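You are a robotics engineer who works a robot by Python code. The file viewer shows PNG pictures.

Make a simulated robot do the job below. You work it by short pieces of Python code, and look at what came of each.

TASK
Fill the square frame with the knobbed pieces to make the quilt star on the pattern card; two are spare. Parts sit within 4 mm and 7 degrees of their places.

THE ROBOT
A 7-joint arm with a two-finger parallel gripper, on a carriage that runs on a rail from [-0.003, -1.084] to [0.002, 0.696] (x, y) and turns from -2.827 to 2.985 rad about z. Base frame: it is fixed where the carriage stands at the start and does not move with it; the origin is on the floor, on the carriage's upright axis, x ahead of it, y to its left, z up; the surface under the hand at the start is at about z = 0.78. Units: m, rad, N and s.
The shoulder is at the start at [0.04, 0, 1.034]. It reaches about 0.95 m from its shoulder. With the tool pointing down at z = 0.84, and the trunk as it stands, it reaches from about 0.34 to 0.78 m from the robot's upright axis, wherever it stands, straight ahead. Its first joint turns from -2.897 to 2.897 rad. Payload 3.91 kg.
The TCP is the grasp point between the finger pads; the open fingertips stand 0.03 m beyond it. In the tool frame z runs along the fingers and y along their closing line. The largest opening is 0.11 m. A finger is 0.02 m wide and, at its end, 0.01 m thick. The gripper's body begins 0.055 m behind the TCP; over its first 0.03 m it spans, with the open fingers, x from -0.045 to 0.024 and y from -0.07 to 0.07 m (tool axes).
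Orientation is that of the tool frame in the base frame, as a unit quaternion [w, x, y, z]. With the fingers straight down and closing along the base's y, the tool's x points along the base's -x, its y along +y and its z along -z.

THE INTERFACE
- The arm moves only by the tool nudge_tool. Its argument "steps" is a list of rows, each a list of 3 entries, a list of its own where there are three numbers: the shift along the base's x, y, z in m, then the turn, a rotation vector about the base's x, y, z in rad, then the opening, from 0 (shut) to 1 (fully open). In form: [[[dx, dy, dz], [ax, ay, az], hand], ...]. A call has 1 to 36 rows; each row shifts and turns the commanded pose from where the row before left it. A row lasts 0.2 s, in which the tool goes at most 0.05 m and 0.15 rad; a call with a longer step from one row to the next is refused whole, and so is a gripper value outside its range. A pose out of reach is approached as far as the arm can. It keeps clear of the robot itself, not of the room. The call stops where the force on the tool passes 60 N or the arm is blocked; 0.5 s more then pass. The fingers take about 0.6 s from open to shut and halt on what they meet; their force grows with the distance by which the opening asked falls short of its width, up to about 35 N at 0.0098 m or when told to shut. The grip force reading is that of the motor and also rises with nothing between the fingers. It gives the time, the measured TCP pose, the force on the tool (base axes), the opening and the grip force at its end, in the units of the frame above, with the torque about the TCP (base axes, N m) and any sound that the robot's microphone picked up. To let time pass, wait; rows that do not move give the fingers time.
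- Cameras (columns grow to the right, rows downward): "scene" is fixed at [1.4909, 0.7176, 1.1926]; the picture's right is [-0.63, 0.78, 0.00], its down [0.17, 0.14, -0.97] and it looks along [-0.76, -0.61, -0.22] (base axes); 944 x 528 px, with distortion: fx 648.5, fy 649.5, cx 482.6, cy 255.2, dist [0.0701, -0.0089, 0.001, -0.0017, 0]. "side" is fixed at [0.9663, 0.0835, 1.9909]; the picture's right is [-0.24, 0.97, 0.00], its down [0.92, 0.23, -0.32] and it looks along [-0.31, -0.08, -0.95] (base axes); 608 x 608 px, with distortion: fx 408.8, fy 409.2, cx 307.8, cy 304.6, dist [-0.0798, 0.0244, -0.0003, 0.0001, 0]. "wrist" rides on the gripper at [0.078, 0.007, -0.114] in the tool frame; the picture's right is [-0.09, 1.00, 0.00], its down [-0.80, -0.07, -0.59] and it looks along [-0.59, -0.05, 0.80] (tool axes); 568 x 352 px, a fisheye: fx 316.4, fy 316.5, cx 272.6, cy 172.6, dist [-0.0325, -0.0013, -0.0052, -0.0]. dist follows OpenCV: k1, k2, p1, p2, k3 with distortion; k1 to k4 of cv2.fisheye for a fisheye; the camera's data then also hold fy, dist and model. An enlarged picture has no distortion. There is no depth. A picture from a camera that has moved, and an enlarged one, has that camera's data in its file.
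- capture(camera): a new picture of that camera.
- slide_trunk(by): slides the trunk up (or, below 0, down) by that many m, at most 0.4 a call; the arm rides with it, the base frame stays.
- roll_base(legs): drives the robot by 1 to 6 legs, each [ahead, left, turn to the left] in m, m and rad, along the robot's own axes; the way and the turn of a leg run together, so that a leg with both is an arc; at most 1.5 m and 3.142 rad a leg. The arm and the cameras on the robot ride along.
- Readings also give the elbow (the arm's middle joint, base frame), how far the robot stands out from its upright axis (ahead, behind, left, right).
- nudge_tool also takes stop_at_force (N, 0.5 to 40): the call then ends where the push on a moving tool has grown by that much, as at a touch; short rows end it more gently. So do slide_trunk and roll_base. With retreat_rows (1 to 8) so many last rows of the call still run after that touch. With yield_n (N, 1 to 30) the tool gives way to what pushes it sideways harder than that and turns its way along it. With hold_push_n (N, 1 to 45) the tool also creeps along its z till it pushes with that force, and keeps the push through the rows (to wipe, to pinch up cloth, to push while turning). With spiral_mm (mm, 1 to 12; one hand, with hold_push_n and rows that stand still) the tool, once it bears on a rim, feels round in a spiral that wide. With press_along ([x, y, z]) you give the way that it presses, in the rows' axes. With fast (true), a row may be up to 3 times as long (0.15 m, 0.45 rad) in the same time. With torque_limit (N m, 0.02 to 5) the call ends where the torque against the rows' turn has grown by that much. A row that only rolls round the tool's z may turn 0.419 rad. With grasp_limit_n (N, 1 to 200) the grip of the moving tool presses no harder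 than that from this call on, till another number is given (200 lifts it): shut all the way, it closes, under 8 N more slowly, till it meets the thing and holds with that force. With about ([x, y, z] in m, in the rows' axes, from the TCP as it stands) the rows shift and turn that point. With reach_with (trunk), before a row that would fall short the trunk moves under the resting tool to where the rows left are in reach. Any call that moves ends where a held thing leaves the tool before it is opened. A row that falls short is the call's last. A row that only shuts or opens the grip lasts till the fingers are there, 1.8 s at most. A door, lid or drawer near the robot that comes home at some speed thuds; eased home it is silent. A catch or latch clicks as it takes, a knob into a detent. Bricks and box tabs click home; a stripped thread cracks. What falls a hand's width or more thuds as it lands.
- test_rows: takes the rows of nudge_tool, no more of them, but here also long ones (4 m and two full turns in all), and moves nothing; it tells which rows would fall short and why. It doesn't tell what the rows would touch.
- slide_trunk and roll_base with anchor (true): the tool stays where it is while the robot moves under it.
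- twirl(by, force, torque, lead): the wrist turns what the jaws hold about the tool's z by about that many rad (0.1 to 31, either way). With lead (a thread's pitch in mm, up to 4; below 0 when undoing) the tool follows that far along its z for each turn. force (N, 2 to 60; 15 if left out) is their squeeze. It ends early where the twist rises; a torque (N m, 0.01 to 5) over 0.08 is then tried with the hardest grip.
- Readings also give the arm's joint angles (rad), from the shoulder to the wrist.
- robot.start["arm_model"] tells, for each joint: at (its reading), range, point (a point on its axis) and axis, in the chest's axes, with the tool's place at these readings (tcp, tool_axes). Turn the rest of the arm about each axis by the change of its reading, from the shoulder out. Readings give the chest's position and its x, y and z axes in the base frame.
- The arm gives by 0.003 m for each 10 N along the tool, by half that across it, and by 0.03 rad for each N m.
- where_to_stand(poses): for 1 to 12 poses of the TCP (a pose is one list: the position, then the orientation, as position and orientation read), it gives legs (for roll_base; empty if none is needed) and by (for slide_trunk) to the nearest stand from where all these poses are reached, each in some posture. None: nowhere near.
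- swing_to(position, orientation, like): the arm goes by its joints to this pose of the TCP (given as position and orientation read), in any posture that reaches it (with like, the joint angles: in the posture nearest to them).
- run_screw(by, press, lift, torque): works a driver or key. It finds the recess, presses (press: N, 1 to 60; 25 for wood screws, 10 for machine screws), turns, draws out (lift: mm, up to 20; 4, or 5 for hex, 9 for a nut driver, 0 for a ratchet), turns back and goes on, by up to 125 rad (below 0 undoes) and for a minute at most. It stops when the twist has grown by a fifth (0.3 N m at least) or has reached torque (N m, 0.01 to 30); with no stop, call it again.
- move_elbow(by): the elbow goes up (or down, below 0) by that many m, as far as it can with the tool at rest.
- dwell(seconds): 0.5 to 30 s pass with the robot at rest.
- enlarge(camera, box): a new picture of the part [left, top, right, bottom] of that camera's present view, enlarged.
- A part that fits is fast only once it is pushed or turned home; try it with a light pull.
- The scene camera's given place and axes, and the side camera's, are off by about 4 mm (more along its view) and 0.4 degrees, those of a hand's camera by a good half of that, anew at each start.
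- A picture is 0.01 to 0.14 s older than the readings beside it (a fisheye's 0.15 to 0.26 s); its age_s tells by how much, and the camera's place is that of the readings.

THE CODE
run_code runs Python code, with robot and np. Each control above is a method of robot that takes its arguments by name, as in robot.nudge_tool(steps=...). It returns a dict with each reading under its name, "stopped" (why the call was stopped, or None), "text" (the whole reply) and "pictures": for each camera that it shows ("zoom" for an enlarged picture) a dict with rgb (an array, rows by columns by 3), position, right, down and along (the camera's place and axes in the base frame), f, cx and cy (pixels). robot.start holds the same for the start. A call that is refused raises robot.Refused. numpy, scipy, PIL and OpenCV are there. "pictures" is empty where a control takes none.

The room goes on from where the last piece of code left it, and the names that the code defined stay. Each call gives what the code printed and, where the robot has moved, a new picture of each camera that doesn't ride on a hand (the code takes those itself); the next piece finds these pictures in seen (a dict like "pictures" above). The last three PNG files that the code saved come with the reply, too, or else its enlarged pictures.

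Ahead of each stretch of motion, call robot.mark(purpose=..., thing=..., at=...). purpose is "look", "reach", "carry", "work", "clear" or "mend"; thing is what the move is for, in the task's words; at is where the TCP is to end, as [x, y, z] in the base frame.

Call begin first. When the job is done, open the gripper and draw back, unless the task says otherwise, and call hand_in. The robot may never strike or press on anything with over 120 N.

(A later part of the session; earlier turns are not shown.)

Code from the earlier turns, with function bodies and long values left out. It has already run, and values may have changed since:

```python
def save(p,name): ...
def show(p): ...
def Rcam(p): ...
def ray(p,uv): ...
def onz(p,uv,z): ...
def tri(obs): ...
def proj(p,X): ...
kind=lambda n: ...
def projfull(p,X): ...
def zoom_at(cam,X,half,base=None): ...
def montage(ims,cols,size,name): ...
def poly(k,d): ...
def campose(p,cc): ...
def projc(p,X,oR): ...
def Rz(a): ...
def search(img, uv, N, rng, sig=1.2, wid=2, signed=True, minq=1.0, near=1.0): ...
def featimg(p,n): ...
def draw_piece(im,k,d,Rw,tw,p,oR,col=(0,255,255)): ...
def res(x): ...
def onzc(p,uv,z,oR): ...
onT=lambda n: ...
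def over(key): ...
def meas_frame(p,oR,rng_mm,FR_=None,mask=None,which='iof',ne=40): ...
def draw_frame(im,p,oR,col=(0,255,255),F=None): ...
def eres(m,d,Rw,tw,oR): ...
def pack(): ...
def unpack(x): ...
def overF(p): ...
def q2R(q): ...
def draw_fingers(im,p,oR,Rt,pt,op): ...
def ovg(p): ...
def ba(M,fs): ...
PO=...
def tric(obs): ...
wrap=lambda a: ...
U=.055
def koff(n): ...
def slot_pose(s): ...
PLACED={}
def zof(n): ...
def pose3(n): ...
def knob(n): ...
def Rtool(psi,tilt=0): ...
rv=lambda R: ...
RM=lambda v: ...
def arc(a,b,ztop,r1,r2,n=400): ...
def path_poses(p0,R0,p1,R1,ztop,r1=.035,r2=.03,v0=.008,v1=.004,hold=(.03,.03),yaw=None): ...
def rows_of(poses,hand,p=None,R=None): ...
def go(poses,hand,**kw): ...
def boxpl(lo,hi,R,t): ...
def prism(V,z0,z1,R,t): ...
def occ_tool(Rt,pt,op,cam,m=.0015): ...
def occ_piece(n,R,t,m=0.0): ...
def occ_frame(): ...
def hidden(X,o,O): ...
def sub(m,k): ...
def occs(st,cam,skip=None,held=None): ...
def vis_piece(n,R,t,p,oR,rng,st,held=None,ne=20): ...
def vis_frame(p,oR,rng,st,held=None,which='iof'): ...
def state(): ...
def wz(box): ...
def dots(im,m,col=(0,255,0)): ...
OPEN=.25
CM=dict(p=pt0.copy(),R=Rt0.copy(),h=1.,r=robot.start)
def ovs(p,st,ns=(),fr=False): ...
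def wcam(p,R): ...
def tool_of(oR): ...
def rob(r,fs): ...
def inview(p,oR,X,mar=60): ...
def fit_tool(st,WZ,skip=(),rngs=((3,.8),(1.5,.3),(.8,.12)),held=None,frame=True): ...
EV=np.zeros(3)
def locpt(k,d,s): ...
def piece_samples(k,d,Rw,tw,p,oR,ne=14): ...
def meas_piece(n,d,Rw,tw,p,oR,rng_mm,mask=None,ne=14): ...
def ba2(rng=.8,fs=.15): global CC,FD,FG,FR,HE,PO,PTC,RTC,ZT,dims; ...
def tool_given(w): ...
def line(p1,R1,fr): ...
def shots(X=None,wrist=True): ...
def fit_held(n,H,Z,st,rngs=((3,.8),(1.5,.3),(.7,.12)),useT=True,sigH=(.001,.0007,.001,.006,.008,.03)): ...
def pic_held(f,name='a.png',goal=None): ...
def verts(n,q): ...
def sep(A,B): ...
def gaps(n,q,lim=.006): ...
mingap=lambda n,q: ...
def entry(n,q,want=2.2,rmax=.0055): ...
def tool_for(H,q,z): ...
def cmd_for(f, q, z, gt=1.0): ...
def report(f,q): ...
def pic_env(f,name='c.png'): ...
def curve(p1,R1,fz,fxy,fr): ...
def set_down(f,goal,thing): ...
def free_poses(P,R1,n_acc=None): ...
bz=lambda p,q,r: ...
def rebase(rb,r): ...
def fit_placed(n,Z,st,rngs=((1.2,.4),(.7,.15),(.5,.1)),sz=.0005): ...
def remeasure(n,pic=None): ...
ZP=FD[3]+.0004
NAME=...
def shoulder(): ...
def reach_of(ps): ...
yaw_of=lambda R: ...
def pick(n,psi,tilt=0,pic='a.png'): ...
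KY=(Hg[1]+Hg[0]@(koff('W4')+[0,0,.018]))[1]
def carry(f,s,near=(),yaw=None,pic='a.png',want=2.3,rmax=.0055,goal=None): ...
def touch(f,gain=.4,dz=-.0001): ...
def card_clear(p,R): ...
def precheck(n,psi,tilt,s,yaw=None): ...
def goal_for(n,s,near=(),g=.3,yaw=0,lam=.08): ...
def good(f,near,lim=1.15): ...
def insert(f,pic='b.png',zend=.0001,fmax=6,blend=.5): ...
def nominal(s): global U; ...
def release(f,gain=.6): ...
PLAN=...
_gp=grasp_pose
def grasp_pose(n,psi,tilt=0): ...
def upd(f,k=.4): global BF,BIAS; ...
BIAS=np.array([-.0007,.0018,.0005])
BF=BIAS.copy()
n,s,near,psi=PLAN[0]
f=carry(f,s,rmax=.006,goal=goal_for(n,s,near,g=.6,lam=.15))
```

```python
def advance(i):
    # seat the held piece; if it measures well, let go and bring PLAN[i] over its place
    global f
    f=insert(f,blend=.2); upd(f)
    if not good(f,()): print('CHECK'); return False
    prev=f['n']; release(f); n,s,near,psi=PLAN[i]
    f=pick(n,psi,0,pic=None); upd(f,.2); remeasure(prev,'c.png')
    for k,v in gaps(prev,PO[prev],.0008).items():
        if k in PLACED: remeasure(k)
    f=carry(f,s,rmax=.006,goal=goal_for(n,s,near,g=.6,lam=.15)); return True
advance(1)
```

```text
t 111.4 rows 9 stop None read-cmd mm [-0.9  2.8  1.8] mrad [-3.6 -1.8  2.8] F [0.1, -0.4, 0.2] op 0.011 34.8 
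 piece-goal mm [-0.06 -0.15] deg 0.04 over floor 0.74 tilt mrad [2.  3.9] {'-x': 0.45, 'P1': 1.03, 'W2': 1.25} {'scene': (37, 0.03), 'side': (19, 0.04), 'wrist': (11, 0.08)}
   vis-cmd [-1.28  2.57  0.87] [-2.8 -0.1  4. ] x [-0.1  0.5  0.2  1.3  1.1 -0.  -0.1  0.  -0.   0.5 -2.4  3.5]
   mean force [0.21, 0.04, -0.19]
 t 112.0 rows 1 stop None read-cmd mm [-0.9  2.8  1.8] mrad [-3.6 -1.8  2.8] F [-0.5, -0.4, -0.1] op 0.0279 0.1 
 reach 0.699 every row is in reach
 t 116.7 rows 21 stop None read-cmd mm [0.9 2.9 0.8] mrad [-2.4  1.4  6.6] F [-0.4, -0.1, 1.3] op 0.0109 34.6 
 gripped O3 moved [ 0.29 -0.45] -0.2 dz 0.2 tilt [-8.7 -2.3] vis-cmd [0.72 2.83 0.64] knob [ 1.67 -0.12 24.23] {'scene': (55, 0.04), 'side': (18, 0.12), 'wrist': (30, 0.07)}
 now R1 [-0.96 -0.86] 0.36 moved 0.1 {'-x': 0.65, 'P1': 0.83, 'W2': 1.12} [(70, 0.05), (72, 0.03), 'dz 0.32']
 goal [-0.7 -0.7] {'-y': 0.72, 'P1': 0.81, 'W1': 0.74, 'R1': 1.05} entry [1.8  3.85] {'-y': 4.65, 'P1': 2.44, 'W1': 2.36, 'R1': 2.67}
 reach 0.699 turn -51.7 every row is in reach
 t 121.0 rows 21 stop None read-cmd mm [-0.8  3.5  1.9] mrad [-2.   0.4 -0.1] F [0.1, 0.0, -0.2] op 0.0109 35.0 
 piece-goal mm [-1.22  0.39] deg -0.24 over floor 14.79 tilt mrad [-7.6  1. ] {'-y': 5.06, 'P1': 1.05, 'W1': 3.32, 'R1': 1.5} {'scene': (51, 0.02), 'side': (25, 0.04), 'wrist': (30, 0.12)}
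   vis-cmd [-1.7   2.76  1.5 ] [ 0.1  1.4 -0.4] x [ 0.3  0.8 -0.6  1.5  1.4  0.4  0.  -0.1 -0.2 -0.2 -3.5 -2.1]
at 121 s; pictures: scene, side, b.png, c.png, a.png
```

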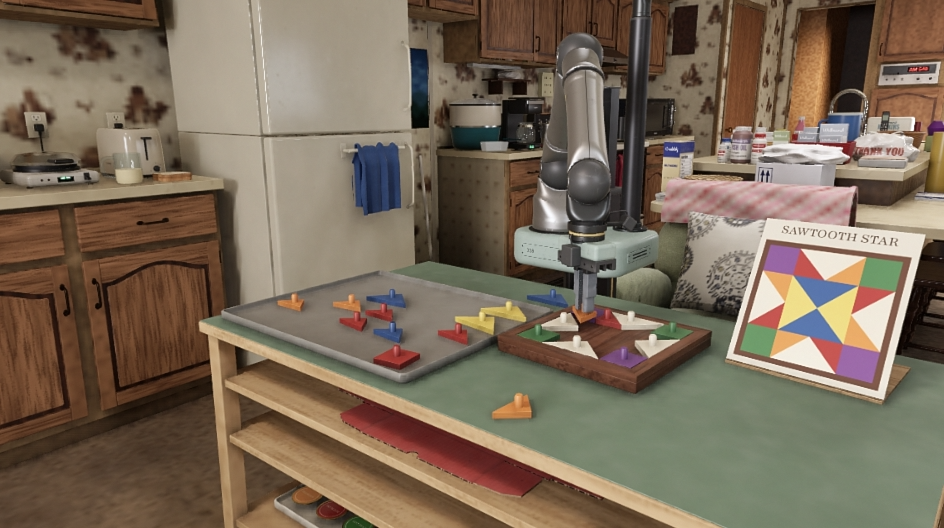

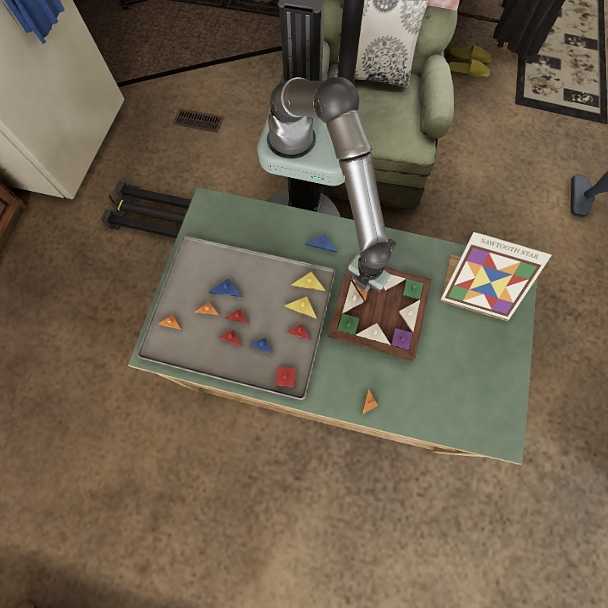

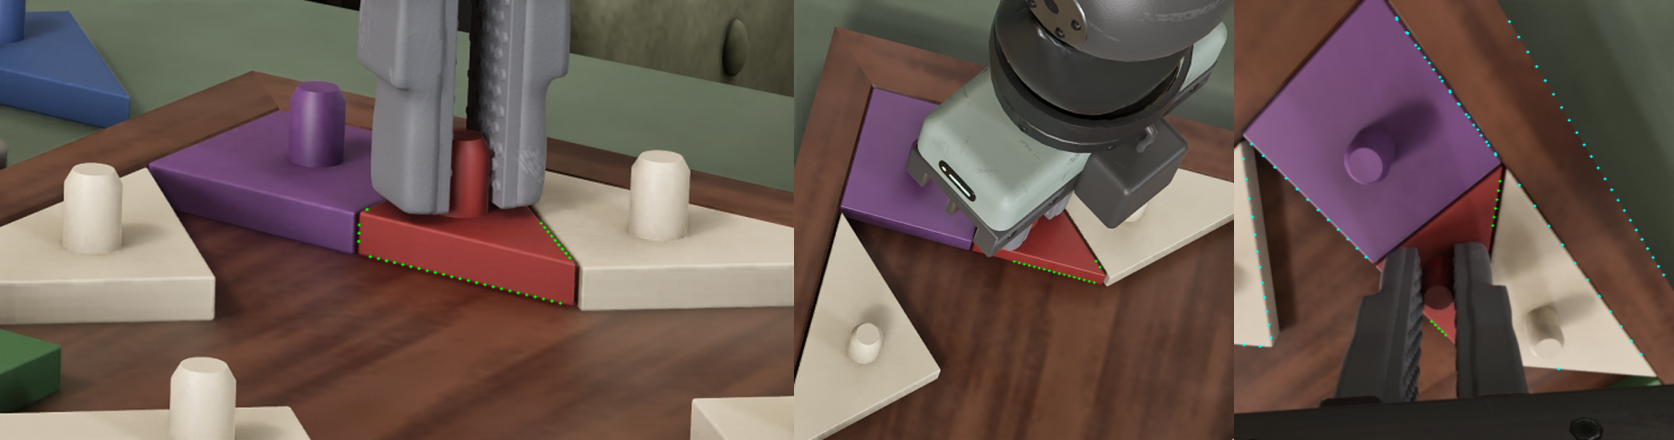

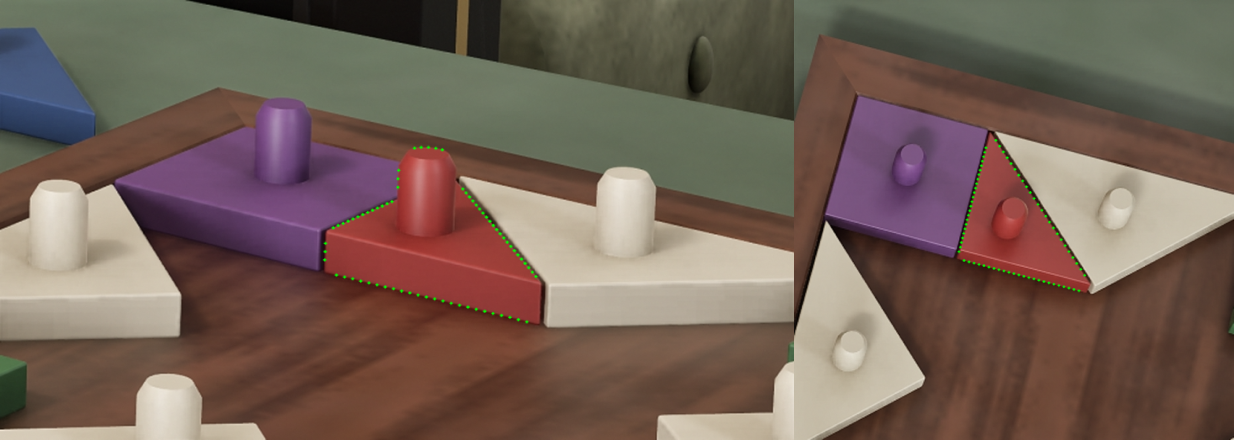

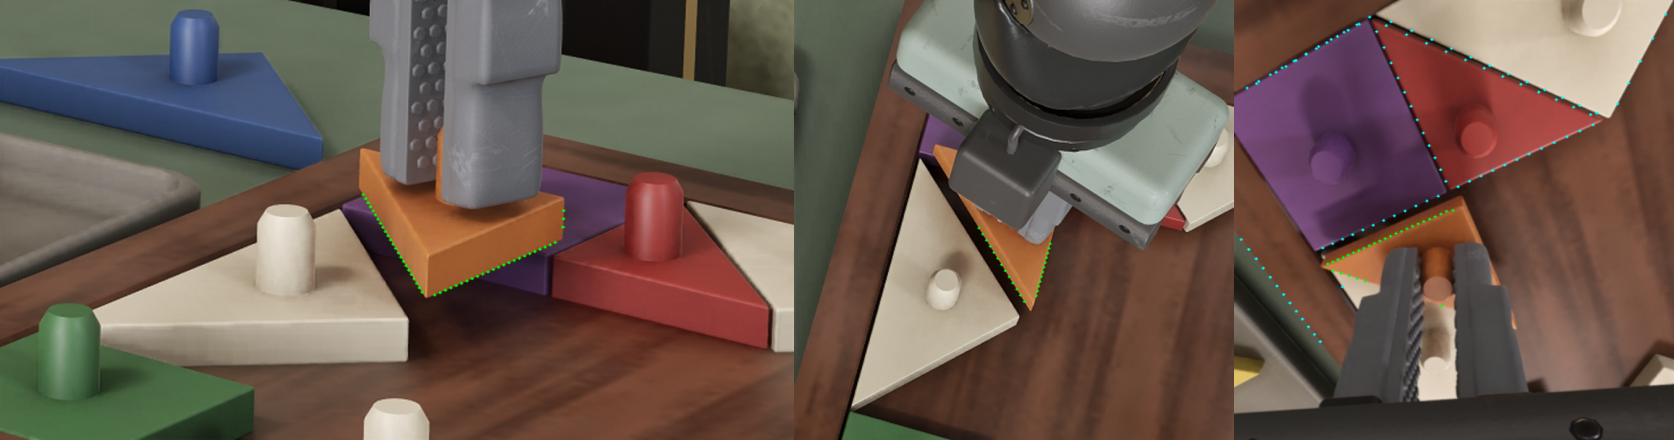

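```python
def advance(i):
    global f
    f=insert(f,blend=.2,pic=None); upd(f,.5)
    if not good(f,()): print('CHECK'); pic_held(f,'b.png'); return False
    prev=f['n']; release(f); n,s,near,psi=PLAN[i]
    f=pick(n,psi,0,pic=None); remeasure(prev,'c.png')
    for k,v in gaps(prev,PO[prev],.0005).items():
        if k in PLACED: remeasure(k)
    f=carry(f,s,rmax=.006,goal=goal_for(n,s,near,g=.6,lam=.15)); return True
advance(2)
```

```text
t 123.0 rows 9 stop None read-cmd mm [-0.3  2.3  2.1] mrad [-0.4 -2.   4.2] F [-0.3, 0.1, -0.9] op 0.0109 35.5 
 piece-goal mm [0.24 0.44] deg 0.39 over floor 0.66 tilt mrad [-6.7 -2.1] {'-y': 1.05, 'P1': 0.92, 'W1': 0.81, 'R1': 1.15} {'scene': (27, 0.02), 'side': (12, 0.06), 'wrist': (30, 0.04)}
   vis-cmd [-0.99  2.75  1.19] [0.7 0.7 3.8] x [-1.1  1.3  0.   1.   1.4  0.9  0.4  0.2 -0.3 -1.1 -2.1 -2.9]
   mean force [-0.44, 0.16, 0.29]
 t 123.6 rows 1 stop None read-cmd mm [-0.3  2.3  2.1] mrad [-0.4 -2.   4.2] F [0.8, -0.6, 0.0] op 0.0278 0.1 
 reach 0.691 every row is in reach
 t 128.6 rows 23 stop None read-cmd mm [-0.9  3.5  1.7] mrad [1.4 4.2 0. ] F [-1.1, -0.1, 0.0] op 0.0111 35.2 
 gripped R3 moved [0.41 0.21] 0.07 dz 0.39 tilt [-0.3 -1. ] vis-cmd [-0.49  3.23  1.94] knob [ 0.58 -0.24 25.05] {'scene': (56, 0.02), 'side': (12, 0.14), 'wrist': (30, 0.02)}
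 now O3 [ 0.33 -0.17] 0.2 moved 0.79 {'-y': 1.23, 'P1': 1.76, 'W1': 0.47, 'R1': 1.99} [(54, 0.03), (48, 0.02), 'dz 0.48']
 now W1 [0.23 0.26] 0.14 moved 0.1 {'-y': 0.93, 'G2': 2.05, 'P1': 2.45, 'O3': 0.57} [(63, 0.03), (72, 0.03), 'dz 0.31']
 goal [ 0.8 -0.6] {'-y': 0.89, 'G2': 0.77, 'W1': 0.69, 'O3': 2.42} entry [-1.45  3.99] {'-y': 4.81, 'G2': 2.42, 'W1': 2.32, 'O3': 3.29}
 reach 0.691 turn -130.9 every row is in reach
 t 133.9 rows 26 stop None read-cmd mm [0.  2.5 2.9] mrad [-4.4 -0.5 -0. ] F [0.6, -0.6, 0.0] op 0.0111 34.5 
 piece-goal mm [-0.19  0.12] deg -0.32 over floor 14.8 tilt mrad [-4.8  8.9] {'-y': 4.82, 'G2': 2.81, 'W1': 2.05, 'O3': 3.44} {'scene': (54, 0.07), 'side': (13, 0.04), 'wrist': (33, 0.08)}
   vis-cmd [-1.    2.29  1.1 ] [-4.   0.7 -0.9] x [ 0.8  1.2 -0.9 -0.2  0.6  1.4  0.3  0.4 -0.9 -0.8  3.2  3.7]
at 134 s; pictures: scene, side, c.png, a.png
```

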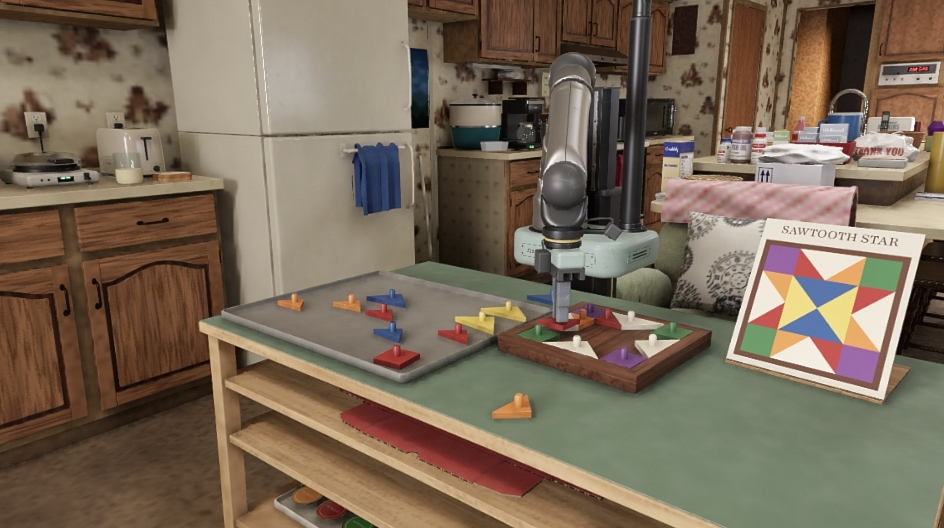

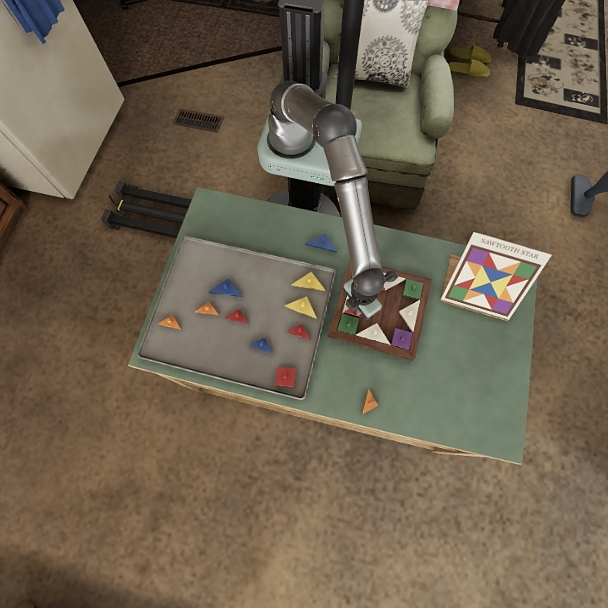

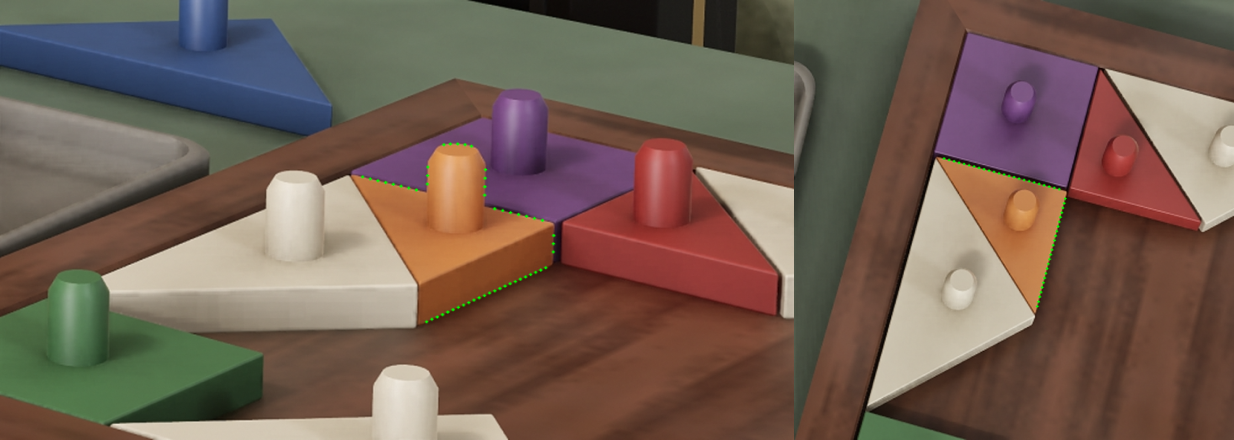

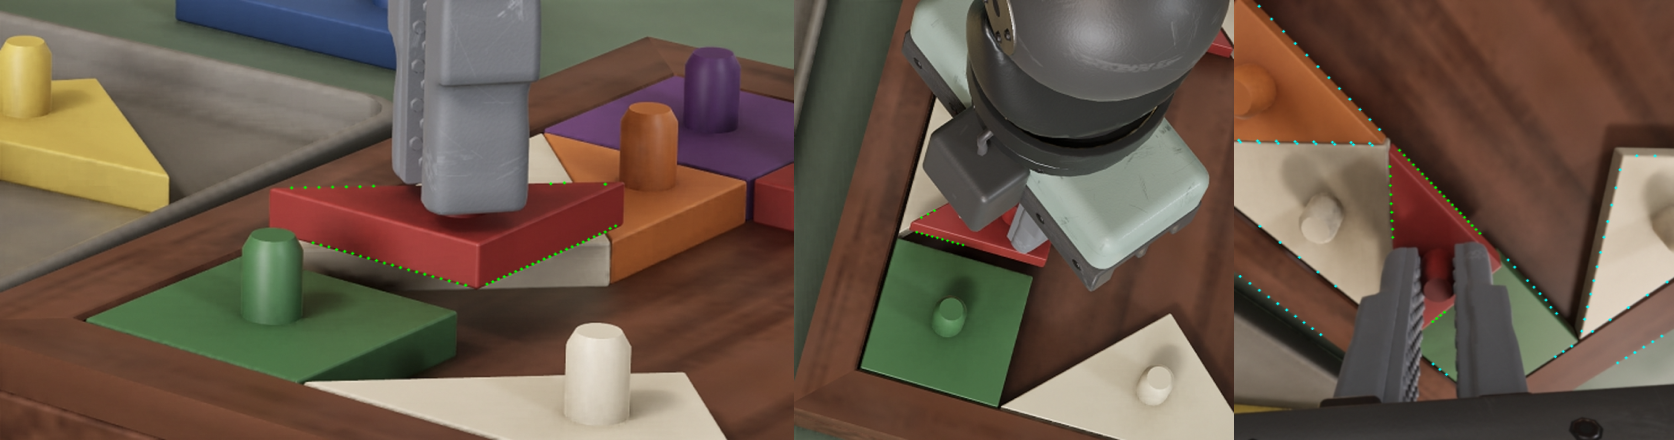

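```python
advance(3)
```

```text
t 135.9 rows 9 stop None read-cmd mm [-0.4  2.7  1.1] mrad [-4.4 -0.5  3.8] F [0.3, -0.4, -0.5] op 0.0111 34.7 
 piece-goal mm [0.18 0.35] deg 0.21 over floor 0.54 tilt mrad [-3.2  5.2] {'-y': 1.31, 'G2': 0.48, 'W1': 1.09, 'O3': 2.33} {'scene': (33, 0.04), 'side': (3, 0.07), 'wrist': (33, 0.02)}
   vis-cmd [-0.76  2.69  1.25] [-4.4 -0.7  2.9] x [ 0.4  1.1  0.5 -2.1  0.8  1.5  0.1 -0.   0.1 -3.1 -0.5 -0.5]
   mean force [0.14, -0.02, -0.07]
 t 136.5 rows 1 stop None read-cmd mm [-0.4  2.7  1.1] mrad [-4.4 -0.5  3.8] F [0.5, 0.1, -0.2] op 0.0278 0.1 
 reach 0.721 every row is in reach
 t 141.2 rows 21 stop None read-cmd mm [-0.3  3.1  2.2] mrad [0.4 2.  0.7] F [-0.6, 0.4, 0.9] op 0.0108 35.3 
 gripped O2 moved [0.26 0.67] 0.16 dz 0.23 tilt [10.3 -2.1] vis-cmd [-0.56  2.92  2.45] knob [ 0.05  0.12 25.57] {'scene': (60, 0.02), 'side': (8, 0.06), 'wrist': (34, 0.08)}
 now R3 [ 1.09 -0.24] 0.35 moved 0.1 {'-y': 1.36, 'G2': 0.29, 'W1': 1.08, 'O3': 2.43} [(52, 0.05), (48, 0.02), 'dz 0.41']
 now G2 [0.65 0.1 ] -0.37 moved 0.07 {'+x': 0.06, '-y': 0.84, 'W4': 1.15, 'W1': 1.98, 'R3': 0.21} [(57, 0.03), (70, 0.03), 'dz 0.29']
 goal [-0.1 -0.1] {'+x': 1.55, 'W4': 0.58, 'G2': 0.64, 'R3': 0.89} entry [-4.08  1.9 ] {'+x': 5.7, 'W4': 2.3, 'G2': 2.36, 'R3': 2.61}
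 reach 0.721 turn 40.4 every row is in reach
 t 145.9 rows 23 stop None read-cmd mm [0.7 3.2 3.1] mrad [-0.3  2.   3.6] F [-0.3, 0.8, -0.9] op 0.0107 35.2 
 piece-goal mm [0.48 0.84] deg 0.4 over floor 15.61 tilt mrad [10.3 10.6] {'+x': 5.14, 'W4': 1.54, 'G2': 3.13, 'R3': 3.37} {'scene': (42, 0.05), 'side': (13, 0.02), 'wrist': (20, 0.12)}
   vis-cmd [-0.08  3.72  2.3 ] [0.2 4.6 3. ] x [ 0.2  1.1  0.7 -1.   0.3  2.   0.1 -0.3 -0.7 -2.1  1.3 -4. ]
at 146 s; pictures: scene, side, c.png, a.png
```

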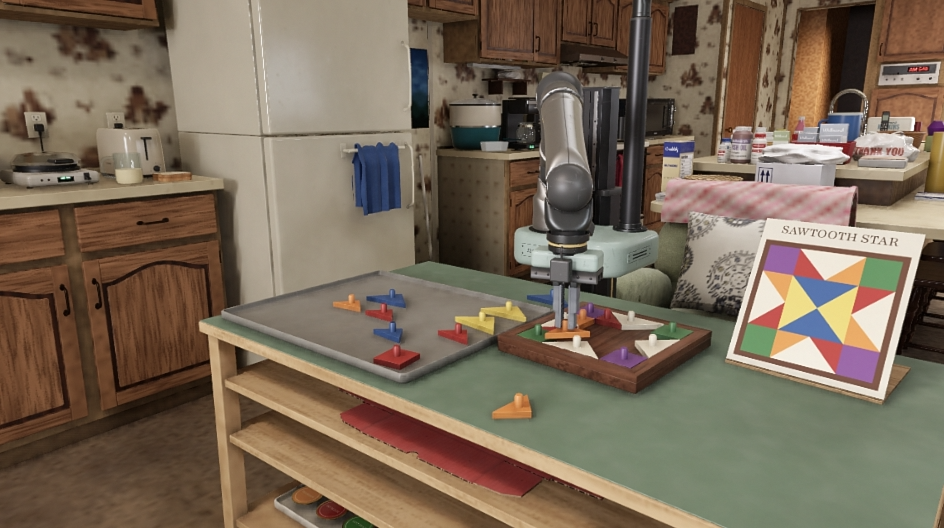

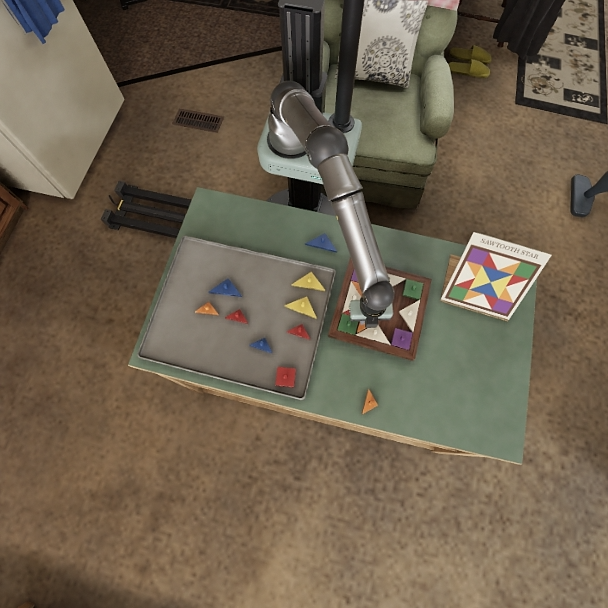

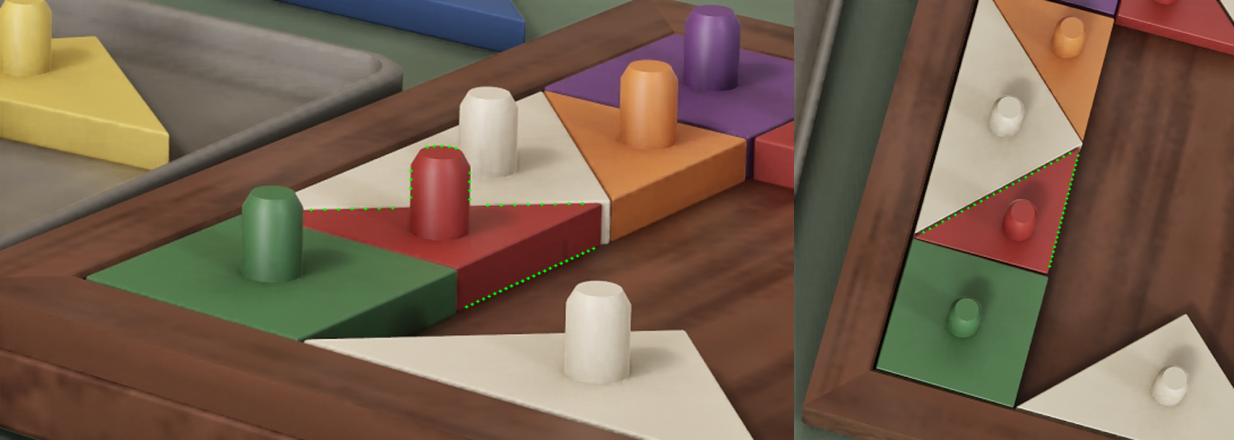

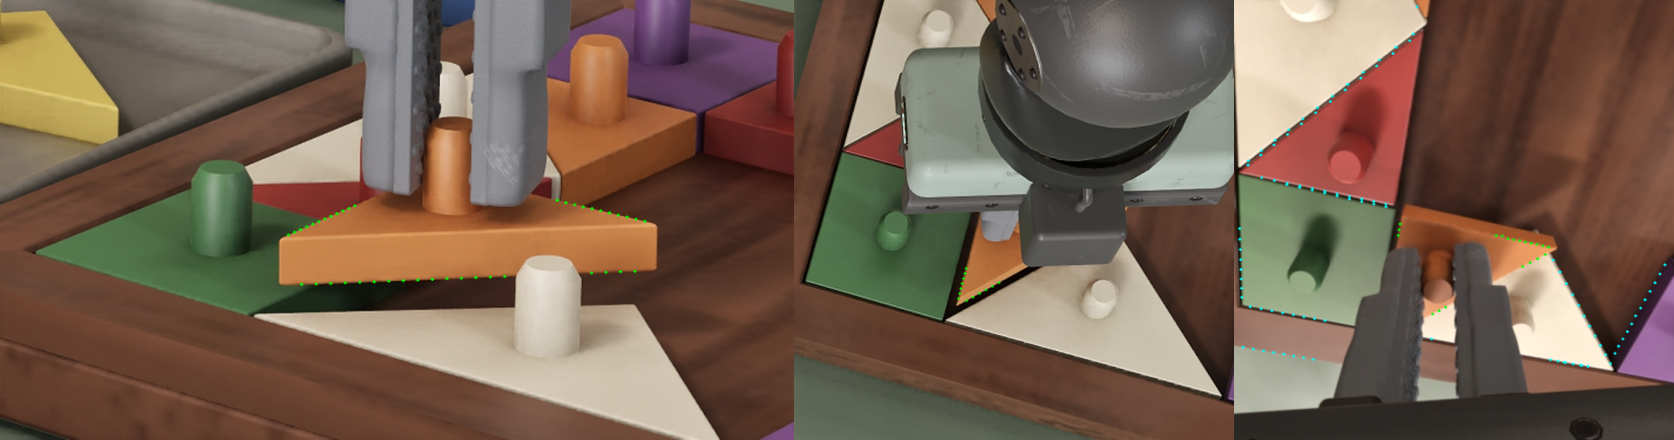

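```python
f['goal']=f['goal']+[.0004,-.0002,0]
advance(4)
```

```text
t 148.2 rows 9 stop None read-cmd mm [0.6 2.8 3.1] mrad [-0.  -0.  -1.4] F [0.6, 0.1, 2.5] op 0.0107 35.6 
 piece-goal mm [ 0.47 -0.27] deg -0.21 over floor 0.29 tilt mrad [10.1  3.2] {'+x': 0.72, 'W4': 0.12, 'G2': 0.28, 'R3': 0.65} {'scene': (4, 0.02), 'wrist': (30, 0.07)}
   vis-cmd [0.43 3.2  2.1 ] [-0.4  1.1  6.8] x [ 0.1  1.9 -0.1 -0.5  1.5  6.5  0.3  0.1  0.3  0.6 -3.7  9.6]
   mean force [-0.27, 0.08, 1.86]
 t 148.8 rows 1 stop None read-cmd mm [0.5 2.6 2.6] mrad [0.  0.  0.6] F [0.8, -0.2, 0.0] op 0.0277 0.0 
 reach 0.67 every row is in reach
 t 152.7 rows 17 stop None read-cmd mm [0.3 4.1 3.5] mrad [-2.8 -5.7  7.1] F [0.6, -0.2, 1.2] op 0.0111 34.6 
 gripped R2 moved [ 0.61 -0.22] 1.46 dz 0.62 tilt [ 1.  -1.3] vis-cmd [0.18 2.86 3.54] knob [-0.18 -0.25 25.76] {'scene': (54, 0.05), 'side': (6, 0.2), 'wrist': (18, 0.24)}
 now O2 [ 1.19 -0.79] 0.16 moved 0.48 {'+x': 0.17, 'W4': 0.2, 'G2': -0.04, 'R3': 1.2} [(43, 0.01), (24, 0.01), 'dz 0.34']
 now W4 [ 0.45 -0.63] 0.26 moved 0.29 {'+x': 0.08, 'G2': 1.28, 'P2': 2.2, 'O2': 0.52} [(51, 0.01), (48, 0.01), 'dz 0.46']
 now G2 [ 0.68 -0.23] 0.03 moved 0.33 {'+x': 0.18, '-y': 0.67, 'W4': 1.42, 'W1': 2.21, 'R3': 0.44, 'O2': 0.48} [(45, 0.03), (72, 0.04), 'dz 0.29']
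 goal [-0.2  1. ] {'+y': 0.46, 'G1': 0.86, 'W3': 0.89} entry [ 1.28 -3.52] {'+y': 3.92, 'G1': 2.29, 'W3': 2.32}
 reach 0.662 turn 40.6 every row is in reach
 t 157.0 rows 21 stop None read-cmd mm [0.8 2.5 1.9] mrad [ 3.7 -7.4 -1.3] F [0.4, 0.1, -0.4] op 0.0111 34.8 
 piece-goal mm [ 0.12 -0.37] deg -1.0 over floor 14.38 tilt mrad [ 3.3 -1.4] {'+y': 3.99, 'G1': 2.18, 'W3': 1.83} {'scene': (43, 0.06), 'side': (22, 0.21), 'wrist': (14, 0.09)}
   vis-cmd [0.05 2.41 2.24] [ 4.2 -6.7  0.9] x [-0.8  1.1 -0.   1.1  0.4  2.   0.4  0.1 -0.  -2.   1.9 11.4]
at 157 s; pictures: scene, side, c.png, a.png
```

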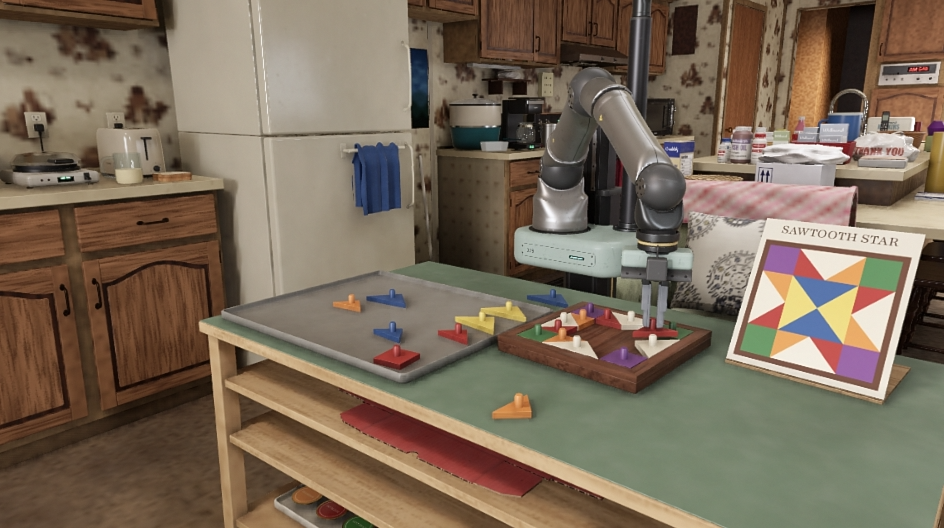

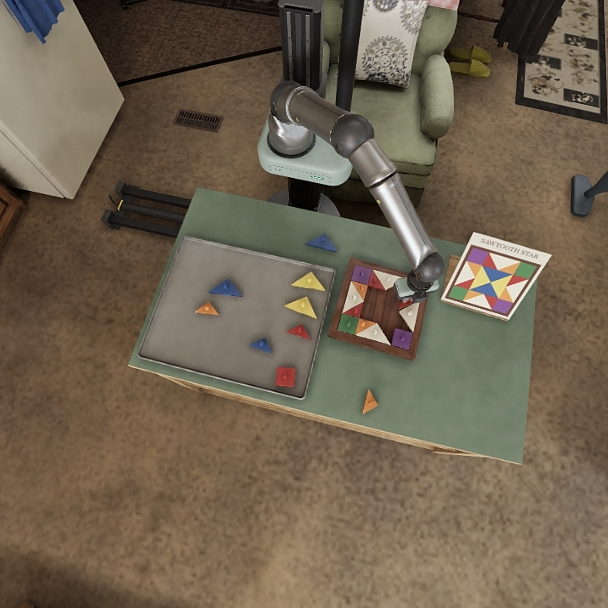

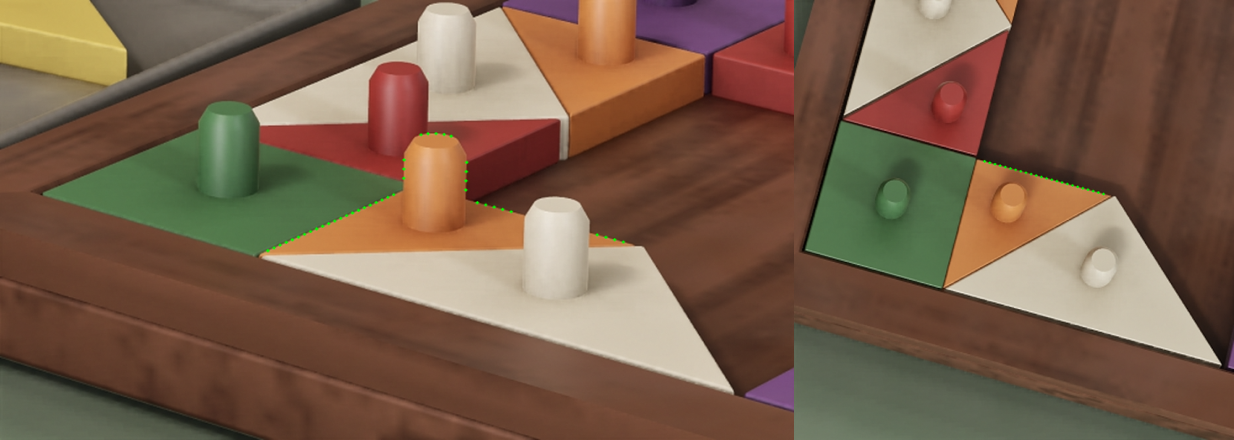

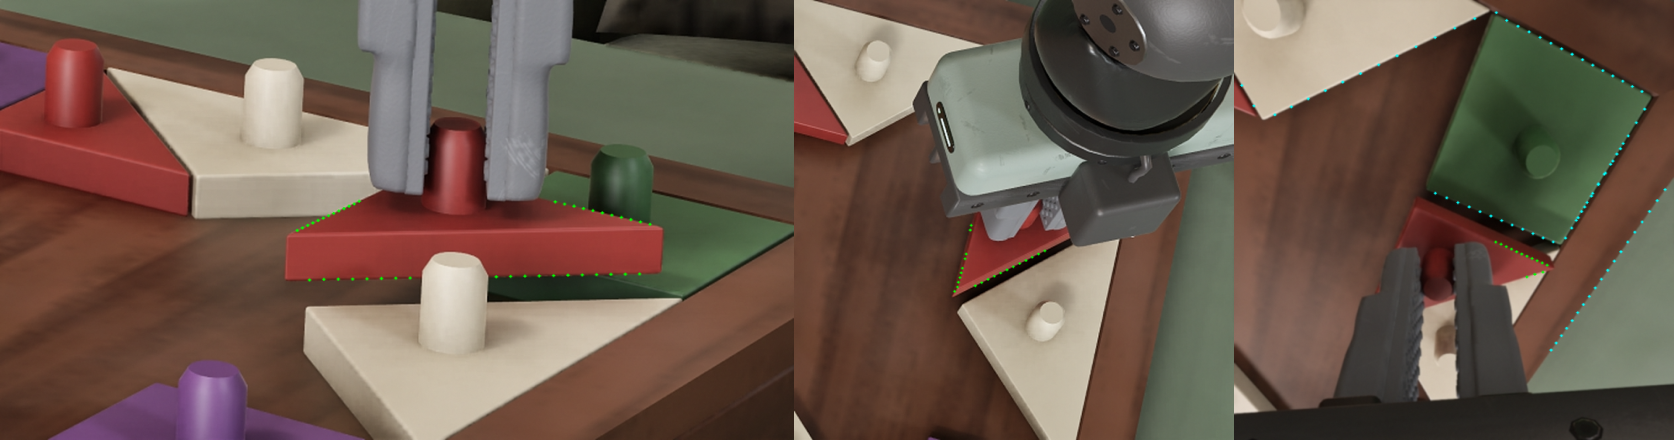

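```python
def refit(f,pic=None):
    g=f
    for _ in range(2): g=fit_held(f['n'],g['H'],f['Z'],state(),rngs=((2,.5),(1,.2),(.7,.1)),wr=1.0,sigH=(.0006,.0004,.0006,.006,.008,.03))
    g['goal'],g['ent']=f['goal'],f['ent']; report(g,f['ent'])
    if pic: pic_held(g,pic)
    return g
f=refit(f,'a.png')
```

```text
piece-goal mm [-0.07 -0.31] deg -1.43 over floor 14.33 tilt mrad [5.1 0.8] {'+y': 3.8, 'G1': 1.87, 'W3': 1.64} {'scene': (43, 0.05), 'side': (24, 0.08), 'wrist': (17, 0.12)}
   vis-cmd [0.05 2.41 2.24] [ 4.2 -6.8  0.9] x [-0.8  1.1 -0.   1.1  0.3  2.   0.   0.   0.  -0.3  0.1  0.3]
at 157 s; pictures: a.png
```

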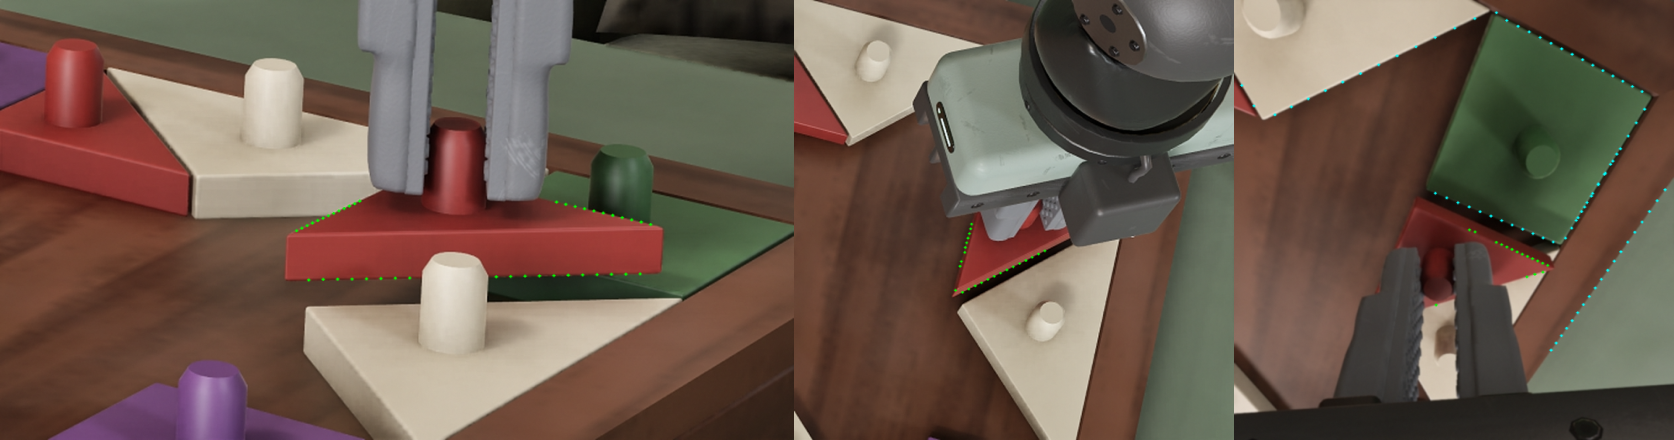

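```python
def pick(n,psi,tilt=0,pic='a.png'):
    pg,Rg=grasp_pose(n,np.radians(psi),np.radians(tilt))
    ps=path_poses(CM['p'],CM['R'],pg-BIAS,Rg,(.862,.855),r1=.033,r2=.035,hold=(.025,.025),yaw=np.radians(psi)-yaw_of(CM['R']))
    tr=robot.test_rows(steps=rows_of(ps,OPEN))['text']; print(' reach',round(reach_of(ps),3),tr)
    assert tr.startswith('every row') and min(card_clear(*x) for x in ps)>.025
    robot.mark(purpose='reach',thing=NAME[n[0]],at=pg.tolist())
    r=go(ps+[ps[-1]]*2,[OPEN]*(len(ps)+1)+[0.])
    assert r['stopped'] is None and .009<r['opening']<.013
    Z=shots(); pw,Rw_=tool_given(Z[2]); pw=.5*(pw+EV)+.5*(CM['p']+BIAS); Rp,tp=pose3(n); h=Rw_.T@(tp-pw); Hr=Rw_.T@Rp
    h[1]-=(h+Hr@(koff(n)+[0,0,.018]))[1]-KY
    f=fit_held(n,(Hr,h),Z,state(),rngs=((2,.8),(1.5,.3),(.7,.12)),wr=1.0,sigH=(.0007,.0003,.0007,.006,.005,.004))
    print(' gripped',n,'moved',((f['q']-PO[n])[:2]*1000).round(2),np.degrees(wrap(f['q'][2]-PO[n][2])).round(2),'dz',round((f['tp'][2]-zof(n))*1000,2),'tilt',(rv(f['Rp']@Rz(-f['q'][2]))[:2]*1000).round(1),'vis-cmd',((f['p']-CM['p'])*1000).round(2),'knob',((f['H'][1]+f['H'][0]@(koff(n)+[0,0,.018]))*1000).round(2),f['info'])
    if pic: pic_held(f,pic)
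    return f
EV=np.array([0,.001,0])
def advance(i):
    global f
    f=insert(f,blend=.2,pic=None); upd(f,.5)
    if not good(f,()): print('CHECK'); pic_held(f,'b.png'); return False
    prev=f['n']; release(f); n,s,near,psi=PLAN[i]
    f=pick(n,psi,0,pic=None); remeasure(prev,'c.png')
    for k,v in gaps(prev,PO[prev],.0005).items():
        if k in PLACED: remeasure(k)
    f=carry(f,s,rmax=.006,goal=goal_for(n,s,near,g=.6,lam=.15),pic=None); f=refit(f,'a.png'); return True
advance(5)
```

```text
t 159.0 rows 9 stop None read-cmd mm [-0.2  3.5  1.6] mrad [-3.  -4.8  5.5] F [0.0, -1.6, 0.4] op 0.0111 35.3 
 piece-goal mm [-0.9   0.51] deg -0.1 over floor 0.58 tilt mrad [2.1 3. ] {'+y': -0.04, 'G1': -0.09, 'W3': 1.15} {'scene': (24, 0.02), 'side': (12, 0.04), 'wrist': (25, 0.03)}
   vis-cmd [-0.22  3.2   2.23] [-0.2 -2.8  6.8] x [-1.4  0.4 -0.4  1.7  0.2  3.2  0.4  0.2  0.  -0.6 -2.3  8.2]
   mean force [-0.34, -1.18, 0.78]
 t 159.9 rows 3 stop None read-cmd mm [-0.5  3.6  1.4] mrad [-3.  -4.8  5.5] F [-0.8, 0.8, -0.2] op 0.028 0.1 
 reach 0.663 every row is in reach
 t 165.2 rows 24 stop None read-cmd mm [0.3 3.9 1.9] mrad [1.3 1.5 2.4] F [-0.2, 0.1, 0.2] op 0.0109 34.4 
 gripped O1 moved [ 0.13 -0.05] -0.09 dz 0.09 tilt [-0.2  3.1] vis-cmd [-0.26  3.6   1.49] knob [-0.69  0.13 23.9 ] {'scene': (49, 0.03), 'side': (24, 0.02), 'wrist': (28, 0.03)}
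 now R2 [-0.53  1.36] 0.13 moved 0.59 {'+y': 0.16, 'G1': 0.55, 'W3': 0.84} [(53, 0.03), (48, 0.02), 'dz 0.41']
 goal [0.2 1. ] {'+y': 0.44, 'P2': 1.0, 'W3': 1.04, 'R2': 2.44} entry [-1.48 -3.17] {'+y': 3.68, 'P2': 2.34, 'W3': 2.38, 'R2': 3.78}
 reach 0.713 turn 125.2 every row is in reach
 t 170.7 rows 27 stop None read-cmd mm [0.6 3.9 1.7] mrad [-1.1 -2.6  1.4] F [-1.1, 0.3, -1.0] op 0.0109 35.3 
 piece-goal mm [-0.17 -0.37] deg -0.33 over floor 12.84 tilt mrad [-0.3 -6.9] {'+y': 4.15, 'P2': 2.43, 'W3': 2.33, 'R2': 3.73} {'scene': (29, 0.01), 'side': (3, 0.19), 'wrist': (32, 0.04)}
   vis-cmd [-0.28  2.92  0.84] [-0.8 -0.7 -0.3] x [ 0.3 -0.7  0.1 -0.9  2.1  0.3  0.2 -0.1 -0.2  1.1 -2.6  2.2]
 piece-goal mm [-0.14 -0.36] deg -0.37 over floor 12.82 tilt mrad [ -1.1 -10.1] {'+y': 4.16, 'P2': 2.38, 'W3': 2.33, 'R2': 3.72} {'scene': (29, 0.02), 'side': (3, 0.17), 'wrist': (32, 0.03)}
   vis-cmd [-0.27  2.95  0.83] [-1.2 -0.5 -0.2] x [ 0.3 -0.7  0.1 -1.2  2.2  0.4 -0.  -0.   0.   1.2 -0.9  0.1]
at 171 s; pictures: scene, side, c.png, a.png
```

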